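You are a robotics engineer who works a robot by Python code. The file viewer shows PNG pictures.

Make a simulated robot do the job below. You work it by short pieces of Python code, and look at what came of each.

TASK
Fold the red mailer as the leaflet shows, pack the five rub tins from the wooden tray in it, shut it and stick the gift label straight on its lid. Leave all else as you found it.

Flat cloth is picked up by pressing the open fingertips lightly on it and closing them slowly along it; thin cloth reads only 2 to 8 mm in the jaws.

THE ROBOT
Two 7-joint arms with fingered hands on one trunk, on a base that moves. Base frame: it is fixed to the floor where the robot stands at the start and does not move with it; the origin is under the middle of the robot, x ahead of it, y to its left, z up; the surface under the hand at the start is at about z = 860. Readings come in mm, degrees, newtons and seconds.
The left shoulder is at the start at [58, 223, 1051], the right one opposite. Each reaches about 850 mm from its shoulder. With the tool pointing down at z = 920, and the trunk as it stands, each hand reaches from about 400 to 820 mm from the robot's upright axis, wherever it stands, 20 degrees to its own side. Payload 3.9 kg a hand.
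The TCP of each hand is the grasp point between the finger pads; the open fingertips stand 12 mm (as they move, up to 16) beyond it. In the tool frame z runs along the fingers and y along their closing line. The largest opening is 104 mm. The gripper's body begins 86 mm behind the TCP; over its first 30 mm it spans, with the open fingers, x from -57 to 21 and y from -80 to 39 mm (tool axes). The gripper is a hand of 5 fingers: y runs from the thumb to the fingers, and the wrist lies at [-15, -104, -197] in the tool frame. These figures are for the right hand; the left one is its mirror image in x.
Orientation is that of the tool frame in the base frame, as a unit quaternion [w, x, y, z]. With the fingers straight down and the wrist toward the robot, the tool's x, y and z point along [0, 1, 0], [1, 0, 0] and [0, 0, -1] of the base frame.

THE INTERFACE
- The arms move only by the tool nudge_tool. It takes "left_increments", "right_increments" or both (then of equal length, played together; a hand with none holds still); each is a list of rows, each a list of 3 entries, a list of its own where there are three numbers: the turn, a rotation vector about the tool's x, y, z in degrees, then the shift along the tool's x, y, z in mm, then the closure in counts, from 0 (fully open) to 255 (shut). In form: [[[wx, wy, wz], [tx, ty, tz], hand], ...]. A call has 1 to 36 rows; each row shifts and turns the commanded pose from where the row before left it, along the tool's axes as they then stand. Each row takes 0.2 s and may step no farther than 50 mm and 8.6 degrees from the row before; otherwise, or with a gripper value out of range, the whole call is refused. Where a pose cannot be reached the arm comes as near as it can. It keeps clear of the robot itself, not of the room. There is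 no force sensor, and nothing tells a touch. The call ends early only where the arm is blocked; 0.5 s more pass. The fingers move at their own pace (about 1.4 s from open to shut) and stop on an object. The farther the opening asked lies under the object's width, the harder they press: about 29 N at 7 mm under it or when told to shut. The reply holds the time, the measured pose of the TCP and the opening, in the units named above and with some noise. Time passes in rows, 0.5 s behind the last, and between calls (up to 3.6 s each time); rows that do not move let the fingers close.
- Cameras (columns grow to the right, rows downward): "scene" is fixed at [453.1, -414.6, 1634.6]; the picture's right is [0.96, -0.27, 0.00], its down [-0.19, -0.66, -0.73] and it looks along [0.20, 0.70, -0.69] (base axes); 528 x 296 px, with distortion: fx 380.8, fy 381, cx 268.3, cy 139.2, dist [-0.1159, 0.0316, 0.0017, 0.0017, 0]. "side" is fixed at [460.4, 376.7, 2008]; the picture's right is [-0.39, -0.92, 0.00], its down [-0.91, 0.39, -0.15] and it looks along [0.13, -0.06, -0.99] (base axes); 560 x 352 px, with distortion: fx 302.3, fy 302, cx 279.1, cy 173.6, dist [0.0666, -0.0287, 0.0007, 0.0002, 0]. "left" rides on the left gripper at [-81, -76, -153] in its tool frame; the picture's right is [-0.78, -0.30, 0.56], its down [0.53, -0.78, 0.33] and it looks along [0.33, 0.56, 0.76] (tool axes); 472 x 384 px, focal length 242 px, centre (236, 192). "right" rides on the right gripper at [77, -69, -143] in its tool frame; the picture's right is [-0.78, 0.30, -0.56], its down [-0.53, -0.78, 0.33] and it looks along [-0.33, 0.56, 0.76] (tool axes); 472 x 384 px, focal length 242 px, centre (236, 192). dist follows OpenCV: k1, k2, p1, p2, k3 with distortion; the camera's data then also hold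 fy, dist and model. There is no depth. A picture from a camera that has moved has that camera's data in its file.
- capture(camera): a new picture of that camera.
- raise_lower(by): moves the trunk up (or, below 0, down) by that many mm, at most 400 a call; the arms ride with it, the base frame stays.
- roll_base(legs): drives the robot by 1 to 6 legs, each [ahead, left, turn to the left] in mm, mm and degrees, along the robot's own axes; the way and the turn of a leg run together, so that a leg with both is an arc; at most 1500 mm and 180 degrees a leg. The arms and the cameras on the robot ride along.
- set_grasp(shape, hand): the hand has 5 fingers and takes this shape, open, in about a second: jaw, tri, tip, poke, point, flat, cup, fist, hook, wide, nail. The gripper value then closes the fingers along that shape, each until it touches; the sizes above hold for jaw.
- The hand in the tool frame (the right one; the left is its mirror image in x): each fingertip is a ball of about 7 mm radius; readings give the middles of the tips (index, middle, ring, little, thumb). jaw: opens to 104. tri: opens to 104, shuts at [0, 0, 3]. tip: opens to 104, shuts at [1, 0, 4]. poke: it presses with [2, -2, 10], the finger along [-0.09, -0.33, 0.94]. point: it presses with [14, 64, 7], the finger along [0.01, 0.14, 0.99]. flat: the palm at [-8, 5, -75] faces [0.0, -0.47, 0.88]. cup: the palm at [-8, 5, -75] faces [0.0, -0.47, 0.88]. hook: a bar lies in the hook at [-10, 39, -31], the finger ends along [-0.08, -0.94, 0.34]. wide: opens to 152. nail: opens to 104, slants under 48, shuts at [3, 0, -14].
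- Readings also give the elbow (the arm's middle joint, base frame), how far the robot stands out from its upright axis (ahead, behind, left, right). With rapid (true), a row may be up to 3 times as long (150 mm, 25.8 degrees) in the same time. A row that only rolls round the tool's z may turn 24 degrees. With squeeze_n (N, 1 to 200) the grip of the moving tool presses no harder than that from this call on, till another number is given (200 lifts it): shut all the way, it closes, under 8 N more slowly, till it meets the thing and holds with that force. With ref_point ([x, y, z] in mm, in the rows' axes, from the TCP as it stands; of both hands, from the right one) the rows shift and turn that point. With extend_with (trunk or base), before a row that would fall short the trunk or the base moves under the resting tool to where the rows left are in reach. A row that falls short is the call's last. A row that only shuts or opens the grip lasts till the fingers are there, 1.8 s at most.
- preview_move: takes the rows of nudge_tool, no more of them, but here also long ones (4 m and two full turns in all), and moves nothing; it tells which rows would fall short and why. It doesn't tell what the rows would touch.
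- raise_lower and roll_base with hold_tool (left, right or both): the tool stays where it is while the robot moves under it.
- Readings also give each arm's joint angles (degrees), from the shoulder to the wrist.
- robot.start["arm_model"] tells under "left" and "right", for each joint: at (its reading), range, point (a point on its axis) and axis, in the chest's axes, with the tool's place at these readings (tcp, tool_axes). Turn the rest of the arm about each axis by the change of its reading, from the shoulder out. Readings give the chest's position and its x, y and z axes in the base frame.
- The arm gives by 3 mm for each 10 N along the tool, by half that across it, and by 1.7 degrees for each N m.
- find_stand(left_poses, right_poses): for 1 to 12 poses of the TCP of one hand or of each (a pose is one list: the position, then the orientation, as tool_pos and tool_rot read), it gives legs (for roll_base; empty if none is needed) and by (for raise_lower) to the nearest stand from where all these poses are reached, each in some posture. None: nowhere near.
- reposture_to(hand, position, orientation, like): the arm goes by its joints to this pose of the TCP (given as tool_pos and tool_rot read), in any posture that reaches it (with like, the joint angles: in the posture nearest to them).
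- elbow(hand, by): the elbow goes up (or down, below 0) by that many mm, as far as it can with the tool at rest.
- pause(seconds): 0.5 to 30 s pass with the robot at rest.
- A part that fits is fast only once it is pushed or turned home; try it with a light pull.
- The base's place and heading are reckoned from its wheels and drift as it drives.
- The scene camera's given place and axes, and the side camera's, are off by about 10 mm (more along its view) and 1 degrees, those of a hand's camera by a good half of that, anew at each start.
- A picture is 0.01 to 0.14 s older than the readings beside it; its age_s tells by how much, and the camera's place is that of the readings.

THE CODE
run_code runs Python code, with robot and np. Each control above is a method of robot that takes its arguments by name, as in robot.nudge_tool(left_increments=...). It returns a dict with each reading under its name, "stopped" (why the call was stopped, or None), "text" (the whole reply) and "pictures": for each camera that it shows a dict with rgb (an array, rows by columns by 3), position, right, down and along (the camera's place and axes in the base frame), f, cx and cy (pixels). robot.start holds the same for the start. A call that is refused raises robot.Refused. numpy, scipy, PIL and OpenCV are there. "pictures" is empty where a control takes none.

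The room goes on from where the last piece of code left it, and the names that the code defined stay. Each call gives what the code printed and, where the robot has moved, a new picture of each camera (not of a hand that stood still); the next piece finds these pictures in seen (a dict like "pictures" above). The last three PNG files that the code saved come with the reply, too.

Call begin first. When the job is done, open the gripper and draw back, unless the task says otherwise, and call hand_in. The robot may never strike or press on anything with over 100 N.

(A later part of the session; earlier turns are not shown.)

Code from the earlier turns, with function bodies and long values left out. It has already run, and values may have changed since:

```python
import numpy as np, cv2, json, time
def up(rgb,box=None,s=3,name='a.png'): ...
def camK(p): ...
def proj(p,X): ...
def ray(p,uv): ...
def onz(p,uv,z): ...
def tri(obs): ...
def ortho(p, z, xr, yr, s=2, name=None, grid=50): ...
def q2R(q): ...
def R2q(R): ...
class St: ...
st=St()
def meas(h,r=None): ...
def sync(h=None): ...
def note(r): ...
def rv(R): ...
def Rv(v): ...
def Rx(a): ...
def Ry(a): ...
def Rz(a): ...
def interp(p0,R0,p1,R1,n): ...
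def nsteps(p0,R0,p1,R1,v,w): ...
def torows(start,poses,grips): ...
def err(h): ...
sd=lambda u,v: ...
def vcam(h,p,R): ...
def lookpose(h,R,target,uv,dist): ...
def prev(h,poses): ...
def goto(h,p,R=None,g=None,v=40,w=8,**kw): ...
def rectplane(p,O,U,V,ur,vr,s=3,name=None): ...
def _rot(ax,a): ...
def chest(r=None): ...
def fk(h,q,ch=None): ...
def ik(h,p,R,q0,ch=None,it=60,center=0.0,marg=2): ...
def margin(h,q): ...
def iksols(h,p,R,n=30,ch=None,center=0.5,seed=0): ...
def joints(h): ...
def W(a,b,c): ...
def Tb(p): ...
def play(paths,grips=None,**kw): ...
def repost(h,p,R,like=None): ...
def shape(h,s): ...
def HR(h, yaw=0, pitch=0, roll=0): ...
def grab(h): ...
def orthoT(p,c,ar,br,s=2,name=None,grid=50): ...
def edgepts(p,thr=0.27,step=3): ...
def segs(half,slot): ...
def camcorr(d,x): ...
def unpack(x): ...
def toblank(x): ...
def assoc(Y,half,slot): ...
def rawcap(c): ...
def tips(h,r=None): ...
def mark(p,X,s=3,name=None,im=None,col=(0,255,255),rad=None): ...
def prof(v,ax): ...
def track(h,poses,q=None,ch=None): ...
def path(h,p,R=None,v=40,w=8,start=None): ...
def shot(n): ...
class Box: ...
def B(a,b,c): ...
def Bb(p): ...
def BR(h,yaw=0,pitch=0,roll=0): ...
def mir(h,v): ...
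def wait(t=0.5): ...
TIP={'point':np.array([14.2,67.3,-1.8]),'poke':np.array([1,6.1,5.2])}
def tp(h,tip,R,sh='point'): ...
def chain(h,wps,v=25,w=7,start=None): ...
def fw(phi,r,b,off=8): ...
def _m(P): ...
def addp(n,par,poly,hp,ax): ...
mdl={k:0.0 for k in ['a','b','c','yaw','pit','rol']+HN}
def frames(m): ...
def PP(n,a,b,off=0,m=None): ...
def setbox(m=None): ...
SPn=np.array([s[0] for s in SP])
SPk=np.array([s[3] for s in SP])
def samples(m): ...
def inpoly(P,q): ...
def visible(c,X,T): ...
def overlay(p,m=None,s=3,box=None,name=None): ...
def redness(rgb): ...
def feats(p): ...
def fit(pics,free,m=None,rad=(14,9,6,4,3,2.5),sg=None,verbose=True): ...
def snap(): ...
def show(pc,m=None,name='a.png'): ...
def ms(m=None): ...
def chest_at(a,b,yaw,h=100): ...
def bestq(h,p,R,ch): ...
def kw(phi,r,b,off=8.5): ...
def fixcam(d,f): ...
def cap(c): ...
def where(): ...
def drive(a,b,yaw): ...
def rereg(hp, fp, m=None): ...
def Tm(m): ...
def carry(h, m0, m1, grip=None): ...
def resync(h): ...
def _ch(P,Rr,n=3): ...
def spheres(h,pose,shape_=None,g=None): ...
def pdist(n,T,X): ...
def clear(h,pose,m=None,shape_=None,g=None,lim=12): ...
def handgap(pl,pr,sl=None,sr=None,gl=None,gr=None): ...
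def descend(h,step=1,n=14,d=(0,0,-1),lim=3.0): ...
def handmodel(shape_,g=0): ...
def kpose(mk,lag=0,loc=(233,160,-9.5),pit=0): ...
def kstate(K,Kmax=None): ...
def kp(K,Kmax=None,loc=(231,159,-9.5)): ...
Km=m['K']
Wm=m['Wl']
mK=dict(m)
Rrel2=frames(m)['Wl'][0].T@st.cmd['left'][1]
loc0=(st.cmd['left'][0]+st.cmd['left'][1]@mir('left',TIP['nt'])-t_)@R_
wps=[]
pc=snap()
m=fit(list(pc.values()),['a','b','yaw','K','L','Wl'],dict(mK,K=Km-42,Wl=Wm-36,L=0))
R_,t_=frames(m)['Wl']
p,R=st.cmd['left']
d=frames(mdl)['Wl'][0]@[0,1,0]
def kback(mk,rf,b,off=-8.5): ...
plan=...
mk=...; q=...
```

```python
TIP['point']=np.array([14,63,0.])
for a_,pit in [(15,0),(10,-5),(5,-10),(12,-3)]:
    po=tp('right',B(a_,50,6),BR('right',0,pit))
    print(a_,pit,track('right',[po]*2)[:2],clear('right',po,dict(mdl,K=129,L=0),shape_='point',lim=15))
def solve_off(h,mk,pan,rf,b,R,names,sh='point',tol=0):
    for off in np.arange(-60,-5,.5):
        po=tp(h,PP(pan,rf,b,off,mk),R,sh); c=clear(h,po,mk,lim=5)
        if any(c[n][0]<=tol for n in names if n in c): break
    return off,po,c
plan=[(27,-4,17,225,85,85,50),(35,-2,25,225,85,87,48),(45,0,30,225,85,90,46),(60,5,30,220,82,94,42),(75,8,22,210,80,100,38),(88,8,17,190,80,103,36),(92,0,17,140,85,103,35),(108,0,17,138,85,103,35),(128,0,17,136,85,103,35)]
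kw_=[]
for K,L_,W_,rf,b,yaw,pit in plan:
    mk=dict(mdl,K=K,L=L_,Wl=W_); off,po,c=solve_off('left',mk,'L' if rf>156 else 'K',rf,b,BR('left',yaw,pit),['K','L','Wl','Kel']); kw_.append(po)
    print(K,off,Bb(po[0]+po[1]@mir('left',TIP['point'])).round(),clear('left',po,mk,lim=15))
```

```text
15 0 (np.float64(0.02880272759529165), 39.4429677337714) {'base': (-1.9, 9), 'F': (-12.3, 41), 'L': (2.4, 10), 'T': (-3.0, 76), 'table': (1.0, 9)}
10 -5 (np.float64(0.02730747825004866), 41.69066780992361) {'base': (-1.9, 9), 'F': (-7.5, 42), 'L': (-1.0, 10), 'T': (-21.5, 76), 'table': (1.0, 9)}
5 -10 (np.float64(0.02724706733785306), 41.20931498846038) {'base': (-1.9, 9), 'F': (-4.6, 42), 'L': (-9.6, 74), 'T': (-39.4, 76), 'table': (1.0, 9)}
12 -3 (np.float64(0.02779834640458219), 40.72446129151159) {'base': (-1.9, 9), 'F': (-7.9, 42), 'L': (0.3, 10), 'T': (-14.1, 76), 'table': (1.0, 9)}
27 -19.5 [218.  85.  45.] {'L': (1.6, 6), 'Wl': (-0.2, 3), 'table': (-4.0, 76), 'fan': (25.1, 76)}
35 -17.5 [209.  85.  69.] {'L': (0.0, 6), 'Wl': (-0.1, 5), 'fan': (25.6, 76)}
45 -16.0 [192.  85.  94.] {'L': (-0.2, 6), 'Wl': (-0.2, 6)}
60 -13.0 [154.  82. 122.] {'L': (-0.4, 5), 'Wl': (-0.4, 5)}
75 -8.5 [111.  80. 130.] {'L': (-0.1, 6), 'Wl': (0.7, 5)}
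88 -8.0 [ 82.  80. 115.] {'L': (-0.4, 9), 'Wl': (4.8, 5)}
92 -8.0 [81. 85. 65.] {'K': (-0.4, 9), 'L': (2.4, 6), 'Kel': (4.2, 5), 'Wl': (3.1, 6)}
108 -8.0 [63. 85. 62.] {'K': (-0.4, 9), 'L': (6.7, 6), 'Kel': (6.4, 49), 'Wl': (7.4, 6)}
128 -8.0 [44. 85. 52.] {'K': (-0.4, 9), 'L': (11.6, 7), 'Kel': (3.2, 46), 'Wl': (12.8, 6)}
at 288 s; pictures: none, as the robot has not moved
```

```python
def mv(h,wps,v=15,w=5,m=None,check=True,g=None,**kw):
    P_=chain(h,wps,v=v,w=w)
    wst,mm,q=track(h,P_)
    if check and wst>2: raise RuntimeError(f'my IK fails {wst} {q}')
    r=play({h:P_},None if g is None else {h:g},**kw); print(h,'err',*err(h),'j',joints(h).round()); return r
def sweep(h,wps,m=None,lim=6,skip=(),v=8,start=None,**kw):
    out={}
    for i,po in enumerate(chain(h,wps,v=v,start=start)):
        for k,val in clear(h,po,m,lim=lim,**kw).items():
            if k not in skip and (k not in out or val[0]<out[k][0]): out[k]=val+(i,)
    return out
goto('right',B(0,30,110),BR('right',3,0),v=20)
shape('right','point'); wait(1.0)
mv('right',[tp('right',B(22,50,100),BR('right',0,-2)),tp('right',B(22,50,14),BR('right',0,-2))],v=15)
print(st.last['right_fingertips'])
mv('right',[tp('right',B(22,50,1),BR('right',0,-2))],v=3); print(st.last['right_fingertips'],Bb(tips('right'))[0])
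R=BR('left',80,41)
ent=[tp('left',B(215,235,36),R),tp('left',B(215,150,36),R),tp('left',B(215,88,36),BR('left',83,41))]
print(sweep('left',ent,lim=12))
```

```text
right at [410.1 553.3 971.2] err [ 0.97 -0.22 -0.8 ] [-0.12  0.22  0.14] w 0.0
right point [[14.2, 66.0, -2.6], [-9.6, -8.5, -55.1], [-25.0, -11.3, -55.3], [-37.9, -10.3, -61.7], [18.2, 32.9, -27.1]] 0.0
right err [ 2.42 -1.33 -0.3 ] [-0.17 -0.06 -0.07] j [ 106.   14. -122.  102.   60.  -39.   68.]
[[14.7, 63.5, -0.2], [-10.2, -7.5, -57.3], [-24.9, -9.4, -62.3], [-36.6, -9.9, -66.4], [18.0, 29.8, -27.4]]
right err [2.32 0.07 4.6 ] [ 0.2  -0.9  -0.07] j [ 104.   14. -122.  102.   57.  -39.   69.]
[[14.7, 63.5, -0.2], [-10.2, -7.5, -57.3], [-24.9, -9.4, -62.3], [-36.6, -9.9, -66.4], [18.0, 29.8, -27.4]] [24.78 49.98  6.79]
{'Wl': (0.9, 0, 36), 'L': (9.9, 5, 36)}
at 296 s; pictures: scene, right, side
```

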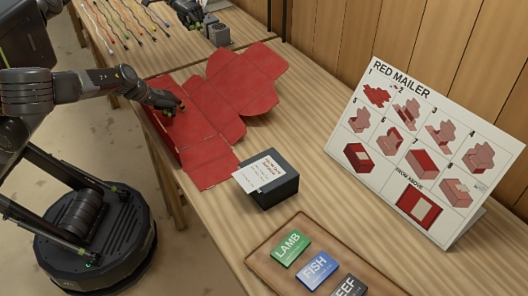

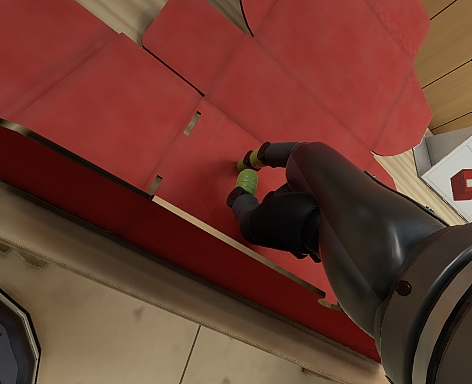

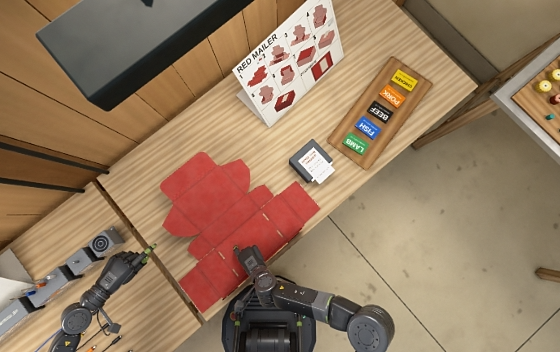

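```python
mv('left',ent,v=12)
mk=dict(mdl,K=35,L=-2,Wl=25); off,po35,c=solve_off('left',mk,'L',225,85,BR('left',86,44),['K','L','Wl','Kel']); print(off,clear('left',po35,mk,lim=15))
mv('left',[po35]+kw_[2:6],v=7,w=3)
pc=snap(); m=fit(list(pc.values()),['a','b','yaw','K','L','Wl','F'],dict(mdl,K=88,L=6,Wl=17)); show(pc,m)
print(clear('left',meas('left'),m),err('right'))
```

```text
left err [ 0.35  1.9  -0.67] [-0.35  0.46  0.19] j [ 42.  56. -53.  73. -22.  30.  83.]
-19.5 {'L': (0.6, 5), 'Wl': (-0.0, 5)}
left err [0.03 3.78 1.63] [-0.27  0.32  0.07] j [ 57.  65. -64.  94. -34.  37. 102.]
fit {'a': -31.3, 'b': -2.3, 'yaw': 0.4, 'K': 87.0, 'L': 3.6, 'Wl': 21.2, 'F': 88.9} n [226, 211, 536, 541] med 0.52
{'L': (-0.2, 9), 'Wl': (2.4, 6)} (array([3.82, 2.07, 3.  ]), array([ 0.57, -1.17,  0.01]))
at 308 s; pictures: scene, right, left, side, a.png
```

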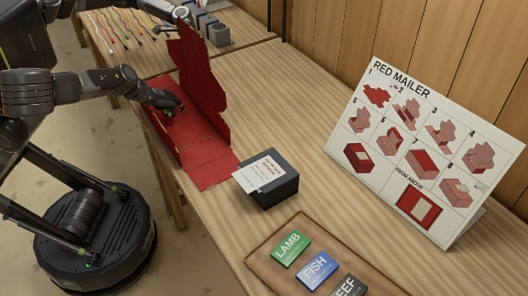

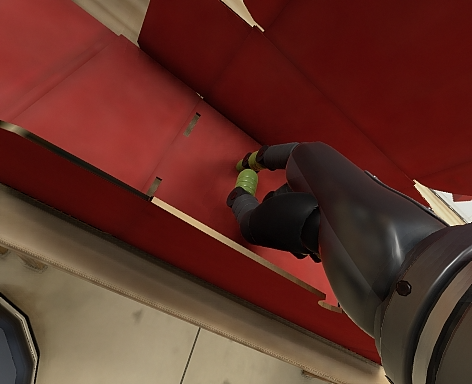

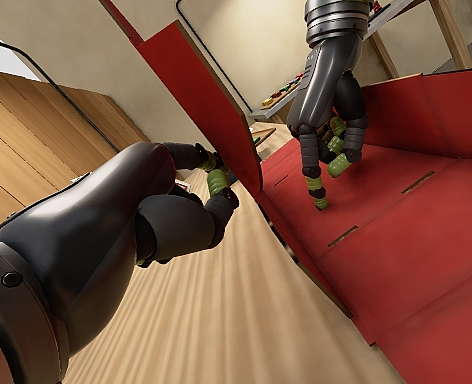

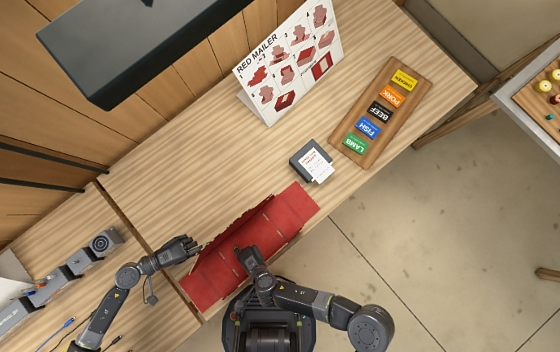

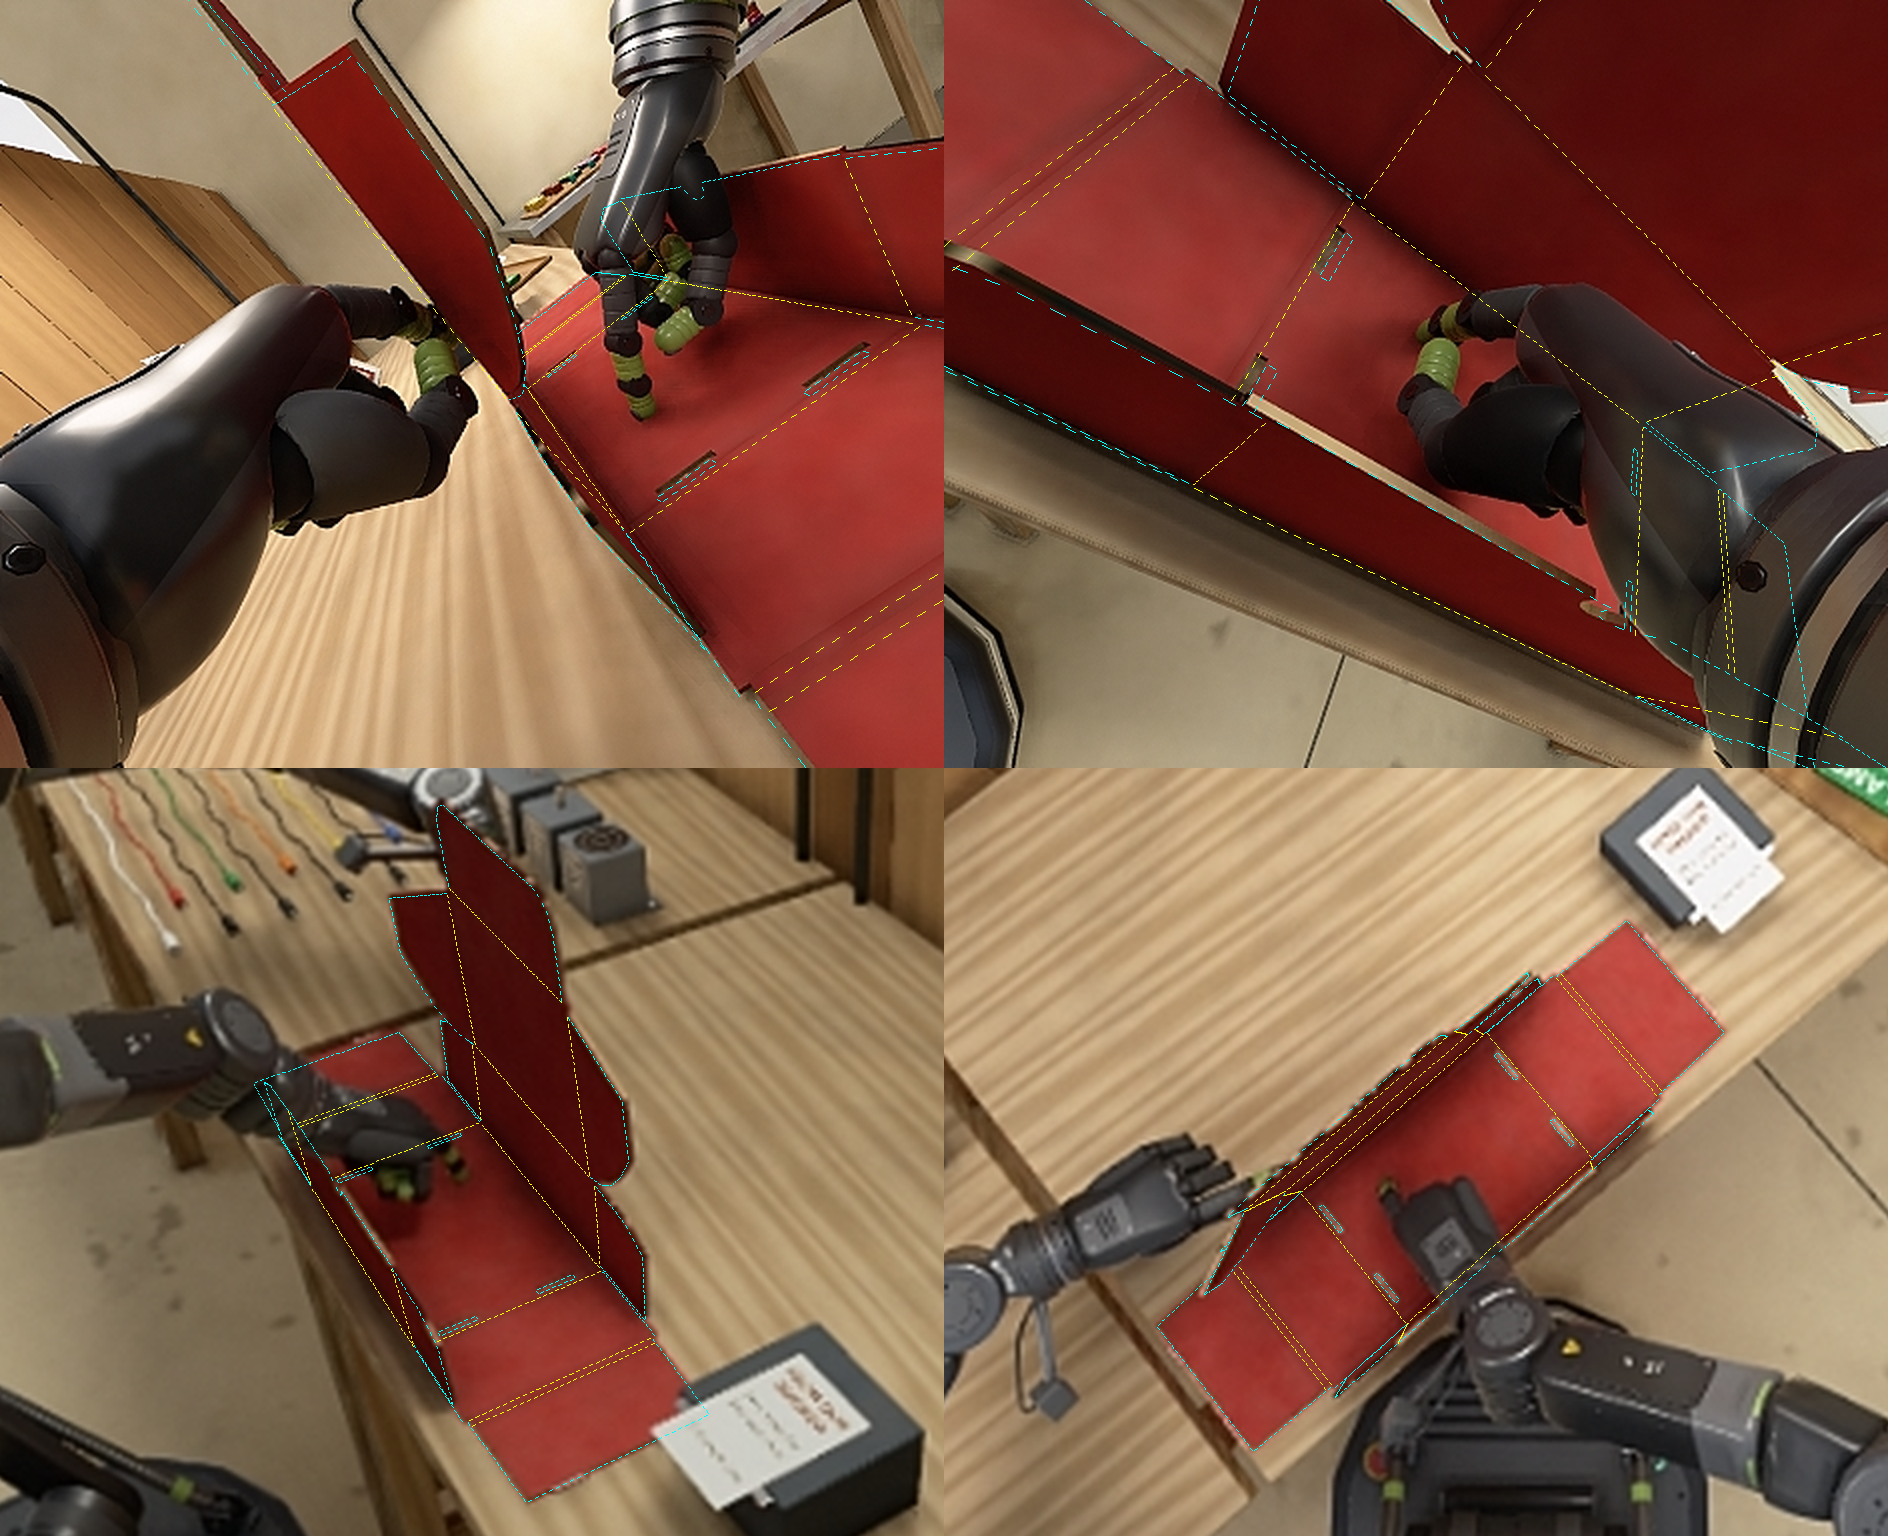

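```python
mdl.update(m); mdl['b']=-1.5; setbox(); store=[(pc,dict(m))]
goto('right',st.cmd['right'][0]+[0,0,-2],None,v=2)
def kp2(K,rf): return tp('left',PP('K',rf,84,-8,dict(mdl,K=K)),BR('left',103,35))
mv('left',[kp2(86,170),kp2(86,141)]+[kp2(K,141-(K-86)*.12) for K in range(90,116,5)],v=5,w=3)
pc=snap(); m=fit(list(pc.values()),['a','b','yaw','K','L','Wl','F','Kel'],dict(mdl,K=113,L=2,Wl=17)); show(pc,m)
print(clear('left',meas('left'),m),err('right'),clear('right',meas('right'),m))
```

```text
right at [372.3 548.4 868.5] err [4.02 1.57 5.3 ] [ 0.56 -1.59  0.02] w 0.0
left err [0.28 2.79 1.49] [-0.43  0.3   0.15] j [ 49.  65. -64.  97. -33.  31.  95.]
fit {'a': -31.1, 'b': -1.7, 'yaw': 0.5, 'K': 114.1, 'L': -0.3, 'Wl': 19.2, 'F': 88.8, 'Kel': 2.2} n [366, 210, 469, 556] med 0.51
{'K': (0.6, 9), 'L': (8.5, 7), 'Kel': (8.1, 46), 'Wl': (9.1, 6)} (array([4.12, 1.57, 5.3 ]), array([ 0.71, -1.56, -0.24])) {'base': (-1.7, 9), 'F': (4.7, 40), 'table': (1.2, 9)}
at 314 s; pictures: scene, left, side, a.png
```

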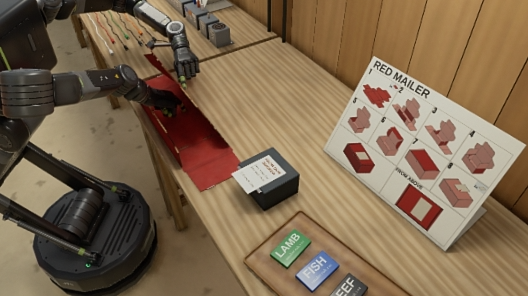

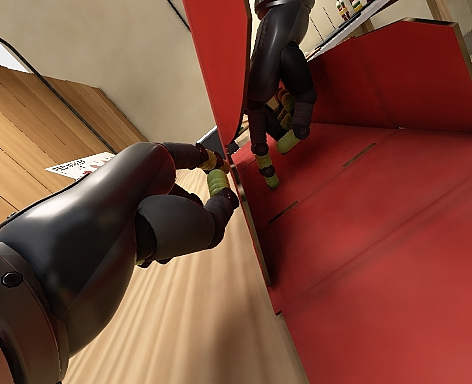

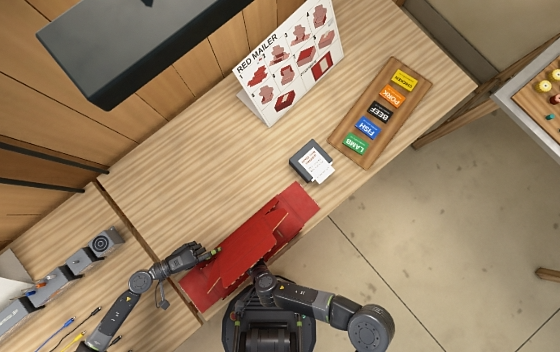

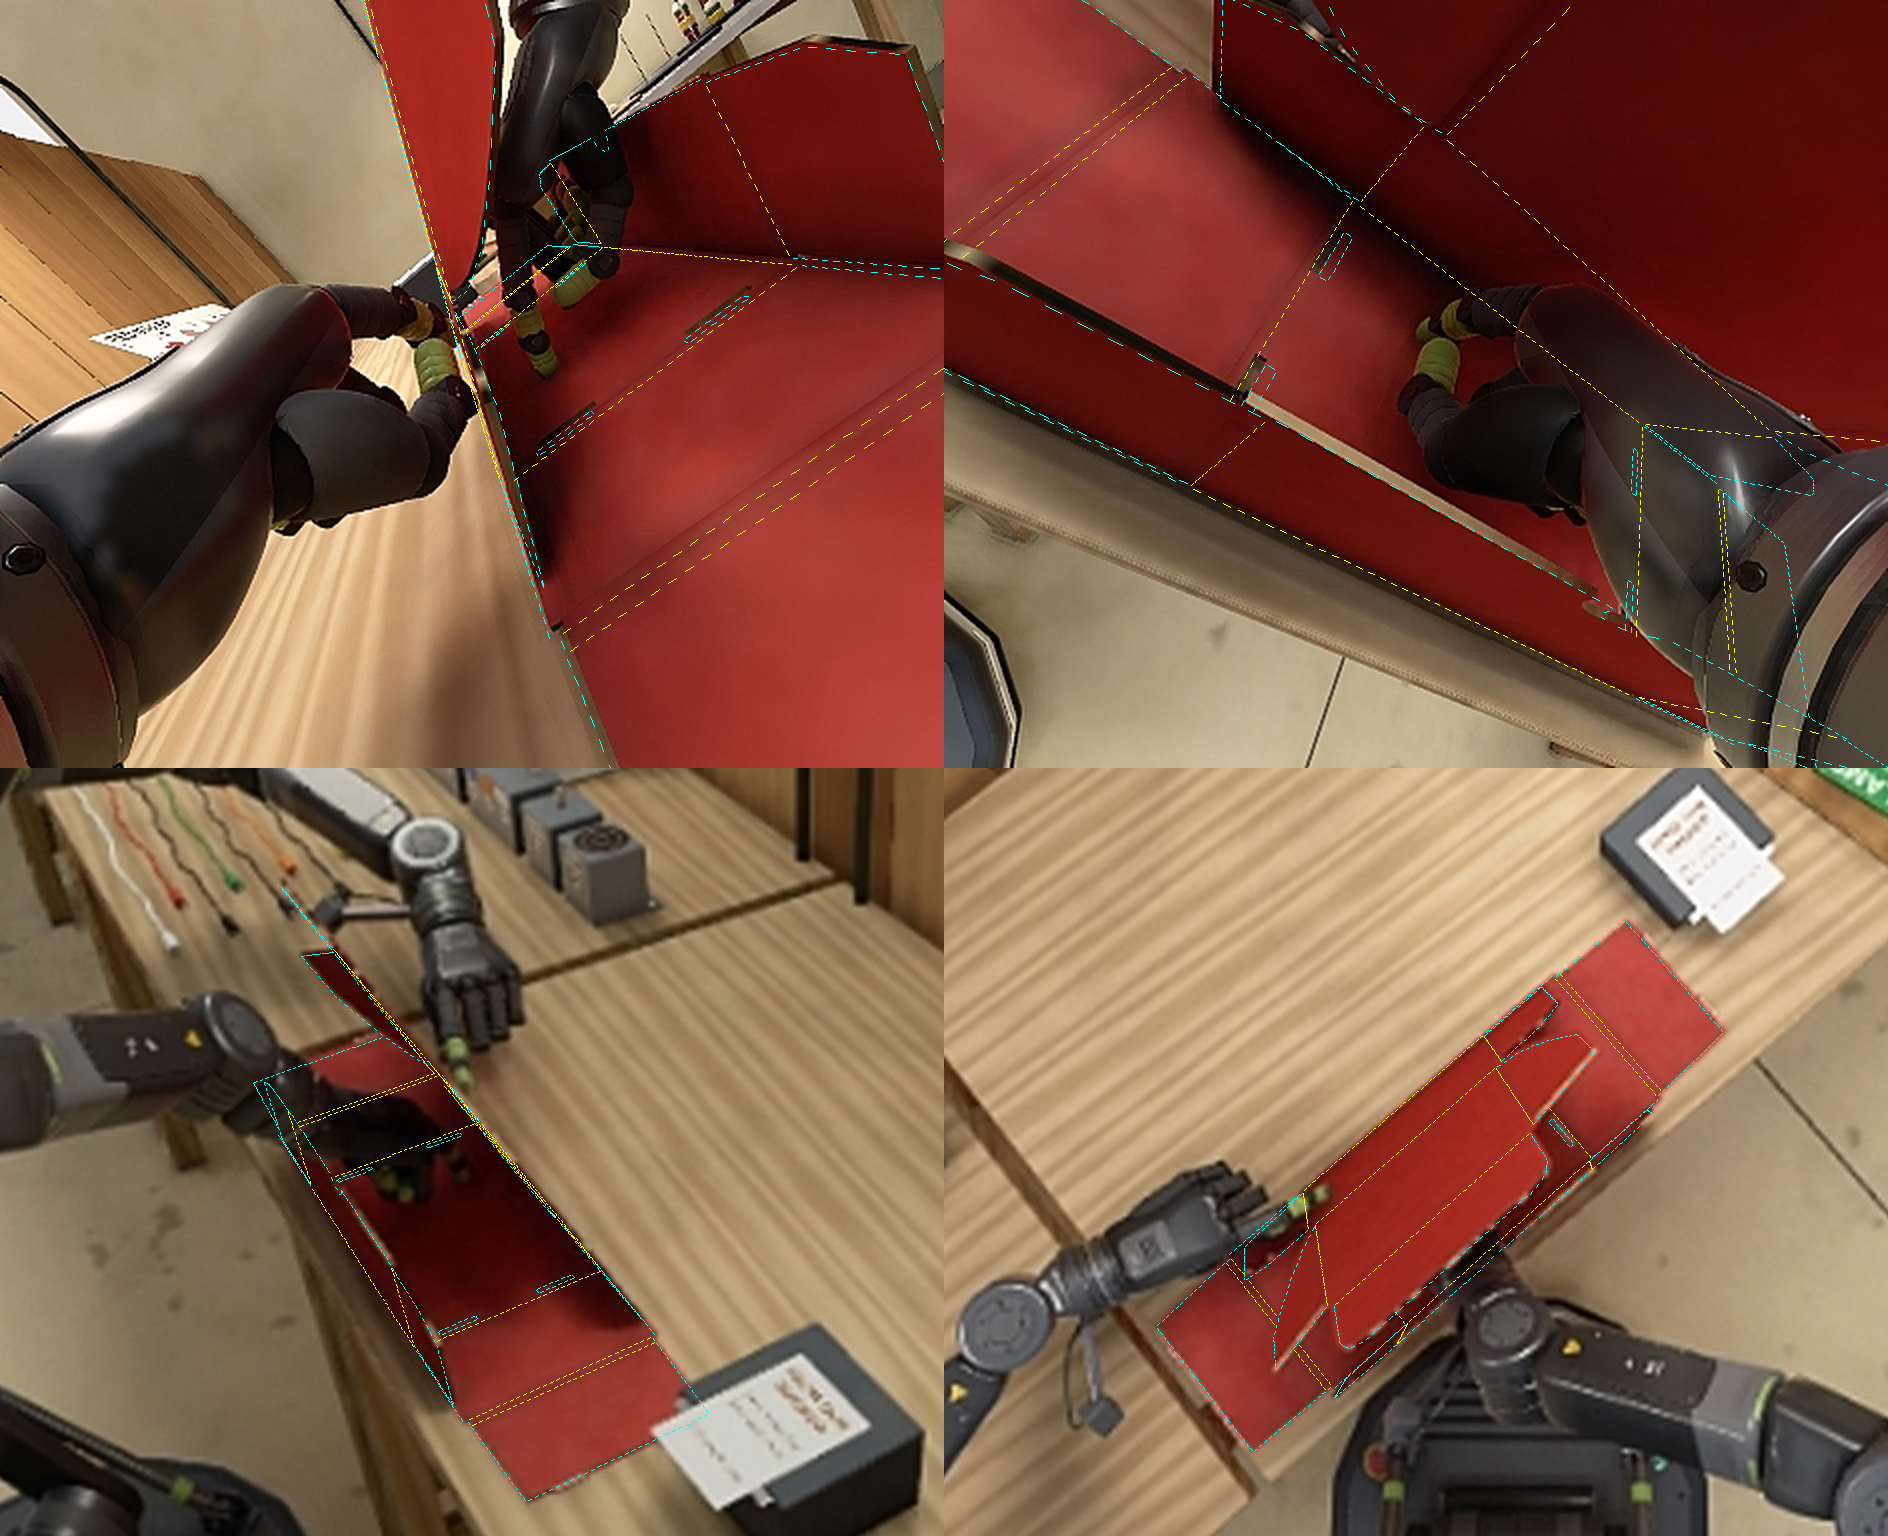

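```python
store.append((pc,dict(m)))
mv('left',[kp2(K,141-(K-86)*.12) for K in (119,123,127)],v=4,w=3); wait(1)
pc=snap(); m=fit(list(pc.values()),['a','b','yaw','K','L','Wl','F','Kel'],dict(m,K=125,L=-2))
mv('left',[kp2(K,138) for K in range(120,64,-6)],v=7,w=3); wait(1.5)
pc=snap(); m=fit(list(pc.values()),['a','b','yaw','K','L','Wl','F','Kel','T','Wr','Ker'],dict(m,K=88,L=0)); show(pc,m)
print(resync('left'),err('left'))
```

```text
left err [0.43 2.06 2.84] [-0.32  0.33  0.26] j [ 47.  65. -65.  99. -33.  29.  94.]
fit {'a': -31.1, 'b': -1.5, 'yaw': 0.5, 'K': 126.1, 'L': 0.2, 'Wl': 20.7, 'F': 90.6, 'Kel': 2.6} n [312, 241, 487, 453] med 0.48
left err [-0.96  2.16  0.94] [-0.32  0.16  0.08] j [ 51.  61. -63.  84. -32.  41.  92.]
fit {'a': -32.4, 'b': -2.1, 'yaw': 0.6, 'K': 87.4, 'L': 0.6, 'Wl': 18.7, 'F': 89.7, 'Kel': -0.8, 'T': -1.9, 'Wr': 0.3, 'Ker': -0.7} n [312, 179, 541, 538] med 0.5
(array([-1.22,  2.94,  1.36]), array([-0.02,  0.17, -0.14])) (array([ 0.25, -0.28, -0.73]), array([-0.04, -0.07, -0.01]))
at 320 s; pictures: scene, right, left, side, a.png
```

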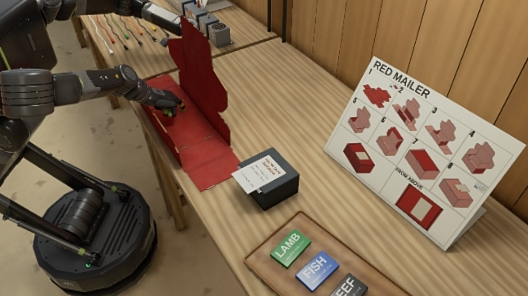

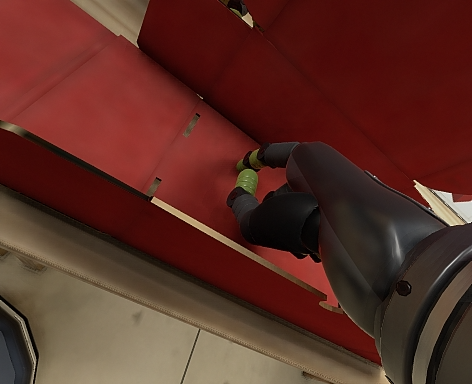

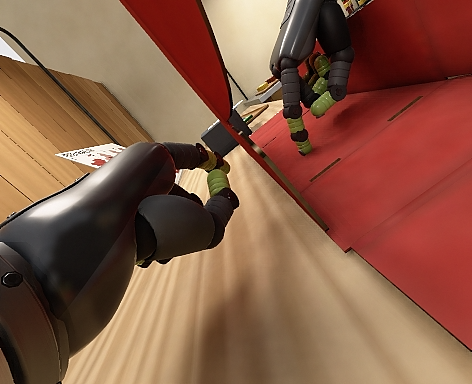

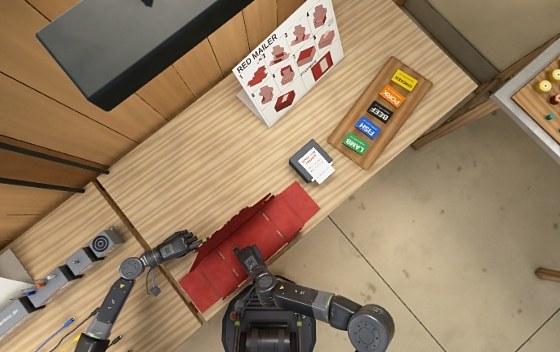

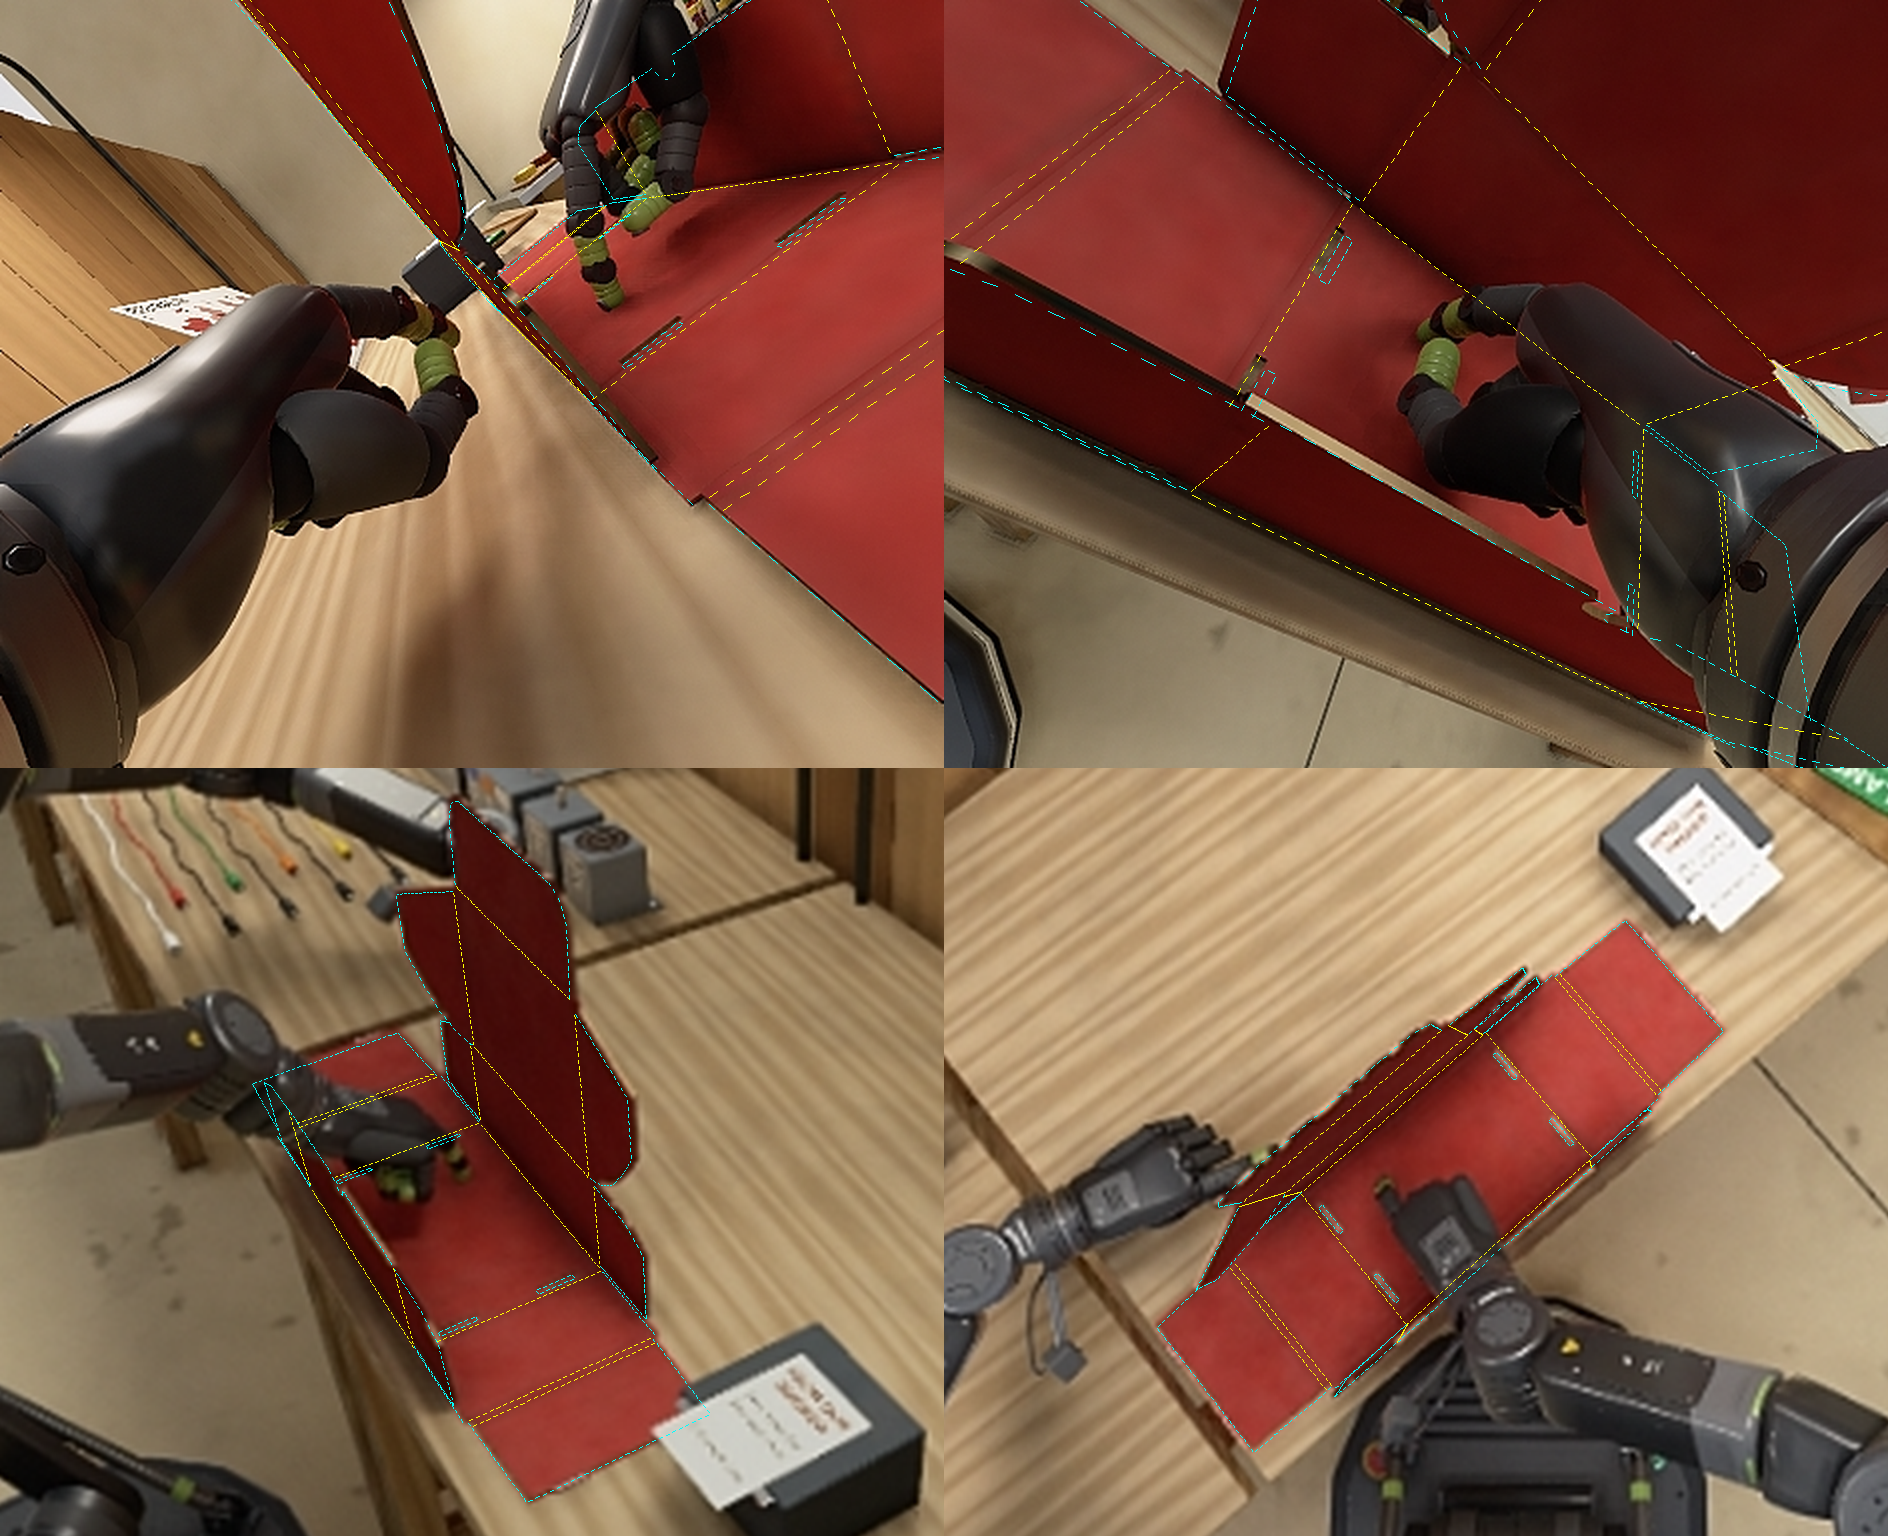

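```python
store.append((pc,dict(m)))
def mv(h,wps,v=15,w=5,m=None,check=True,g=None,rs=True,**kw):
    if rs:
        d=resync(h)
        if np.linalg.norm(d[0])>2: print('resync',h,d[0])
    P_=chain(h,wps,v=v,w=w)
    wst,mm,q=track(h,P_)
    if check and wst>2: raise RuntimeError(f'my IK fails {wst} {q}')
    r=play({h:P_},None if g is None else {h:g},**kw); print(h,'err',*err(h),'j',joints(h).round()); return r
mv('left',[kp2(K,141-(K-86)*.12) for K in (85,100,110,120,125,130)],v=5,w=3); wait(1)
pc=snap(); m2=fit(list(pc.values()),['a','b','yaw','K','L','Wl','F','Kel'],dict(m,K=128,L=-2))
mv('left',[kp2(K,138) for K in range(124,72,-6)],v=7,w=3); wait(1.5)
pc=snap(); m=fit(list(pc.values()),['a','b','yaw','K','L','Wl','F'],dict(m,K=90,L=0,Kel=0,Ker=0,Wr=0,T=0)); mdl.update(m); mdl['b']=-1.5; setbox()
def earpose(h,ear,ang,yaw,pit=33,r=56,hgt=45,off=-8,m=None):
    s=1 if ear[-1]=='l' else -1; sa=1 if ear[0]=='K' else -1
    mk=dict(m or mdl); mk[ear]=ang
    return tp(h,PP(ear,sa*(75+hgt),s*(107+r),off,mk),BR(h,yaw,pit)),mk
for ear,y0,y1 in [('Kel',100,70),('Fel',70,100)]:
    q=joints('left')
    for ang in range(-10,131,20):
        po,mk=earpose('left',ear,ang,y0+(y1-y0)*max(0,ang)/130,m=dict(mdl,Kel=92)); w,mm,q=track('left',[po]*2,q)
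        print(ear,ang,round(w,1),round(mm),clear('left',po,mk,lim=10))
```

```text
left err [2.64 1.55 0.98] [-0.33  0.44  0.23] j [ 47.  65. -65.  99. -33.  29.  94.]
fit {'a': -31.0, 'b': -0.8, 'yaw': 0.5, 'K': 127.5, 'L': 0.1, 'Wl': 21.0, 'F': 88.7, 'Kel': 3.5} n [358, 254, 467, 448] med 0.46
left err [ 1.78 -0.77 -1.06] [-0.21  0.2  -0.18] j [ 51.  61. -64.  86. -32.  39.  93.]
fit {'a': -32.5, 'b': -1.6, 'yaw': 0.6, 'K': 91.1, 'L': 2.9, 'Wl': 4.5, 'F': 89.8} n [270, 165, 459, 563] med 0.55
Kel -10 0.0 49 {'Kel': (-1.2, 6)}
Kel 10 0.0 42 {'Kel': (-0.4, 9)}
Kel 30 0.0 34 {'Kel': (-0.4, 9)}
Kel 50 0.0 27 {'Kel': (-0.4, 9)}
Kel 70 0.0 22 {'Kel': (-0.4, 9)}
Kel 90 0.0 18 {'Kel': (-0.4, 9)}
Kel 110 0.0 17 {'Kel': (-0.4, 9)}
Kel 130 0.0 16 {'Kel': (-0.4, 9)}
Fel -10 22.9 2 {'Fel': (-0.4, 9)}
Fel 10 11.9 2 {'Fel': (-0.4, 9)}
Fel 30 0.0 4 {'Fel': (-0.4, 9)}
Fel 50 0.0 9 {'Fel': (-0.4, 9)}
Fel 70 0.0 15 {'Fel': (-0.4, 9)}
Fel 90 0.0 20 {'Fel': (-0.4, 9)}
Fel 110 0.0 25 {'Fel': (-0.4, 9)}
Fel 130 0.0 29 {'Fel': (-0.4, 9), 'Kel': (9.5, 13)}
at 329 s; pictures: scene, left, side
```

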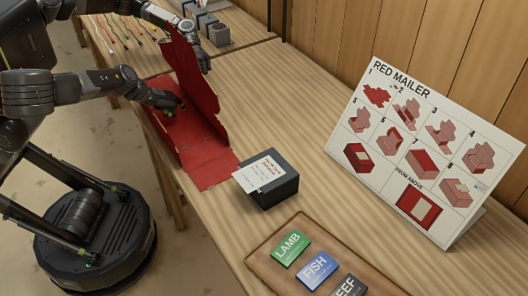

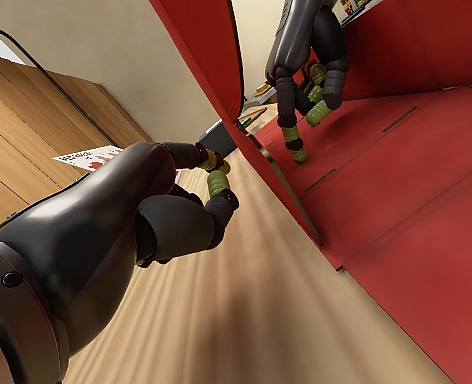

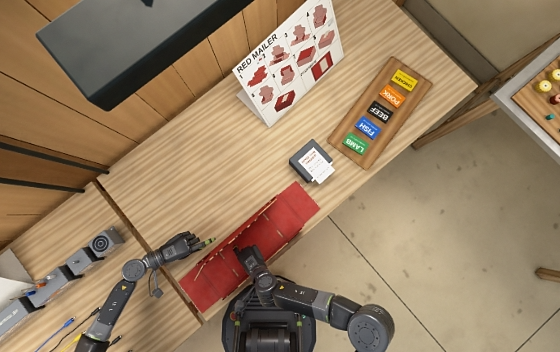

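```python
lib11 = r'''
def score(pics,F,m,rr=1.5):
    X,D,T=samples(m); tot=0
    use=np.array([k!='hinge' or abs(m[n])>25 for n,k in zip(SPn,SPk)])
    for p,(r,lum,rm) in zip(pics,F):
        uv=proj(p,X); t=proj(p,X+D)-uv; sc=np.linalg.norm(t,axis=1); H,Wd=r.shape
        ok=use&visible(p['position'],X,T)&np.isfinite(uv).all(1)&(uv[:,0]>3)&(uv[:,0]<Wd-4)&(uv[:,1]>3)&(uv[:,1]<H-4)&(sc>.05)
        i=np.where(ok)[0]
        if not len(i): continue
        nrm=np.c_[-t[i,1],t[i,0]]/sc[i,None]; k=rr*(1 if p['h'] in('scene','side') else 2.5)
        ss=np.linspace(-k,k,5); G=uv[i,None]+nrm[:,None]*ss[None,:,None]
        def sm(img,o):
            Gq=(G+nrm[:,None]*o).astype(np.float32); return cv2.remap(img.astype(np.float32),Gq[...,0],Gq[...,1],cv2.INTER_LINEAR,borderMode=cv2.BORDER_REPLICATE)
        g=np.abs(sm(r,-1)-sm(r,1))*2.5+np.abs(sm(lum,-1)-sm(lum,1))*.7
        g=(g*(np.maximum(sm(r,-1.5),sm(r,1.5))>.28)).max(1); free_=sm(rm,0)[:,2]<.5
        tot+=((np.minimum(g/.25,1)-.3)*free_).sum()
    return tot
def scan(pics,m,keys,rng=24,step=3,rounds=2):
    F=[feats(p) for p in pics]; m=dict(m)
    for _ in range(rounds):
        for k in keys:
            R_,s_=(rng,step) if k not in('a','b','c','yaw','pit','rol') else ((rng/2,step/1.5) if k in 'abc' else (rng/4,step/3))
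            vals=m[k]+np.arange(-R_,R_+.1,s_); sc=[score(pics,F,dict(m,**{k:v})) for v in vals]; m[k]=float(vals[int(np.argmax(sc))])
    return m
def look(free,m=None,scan_keys=(),name='a.png',**kw):
    global pc
    pc=snap(); P_=list(pc.values()); m=dict(m or mdl,**kw)
    if scan_keys: m=scan(P_,m,scan_keys); m=fit(P_,free,m,rad=(6,4,3,2.5))
    else: m=fit(P_,free,m)
    if name: show(pc,m,name)
    return m
'''
open('lib11.py','w').write(lib11); exec(lib11)
m=look(['a','b','yaw','K','L','Wl','F','T','Wr'],scan_keys=['K','L','Wl'],Wl=18,a=-31.5)
```

```text
fit {'a': -32.7, 'b': -1.6, 'yaw': 0.6, 'K': 91.5, 'L': 7.2, 'Wl': 23.2, 'F': 89.9, 'T': -2.6, 'Wr': 0.5} n [269, 151, 511, 516] med 0.55
at 329 s; pictures: a.png
```

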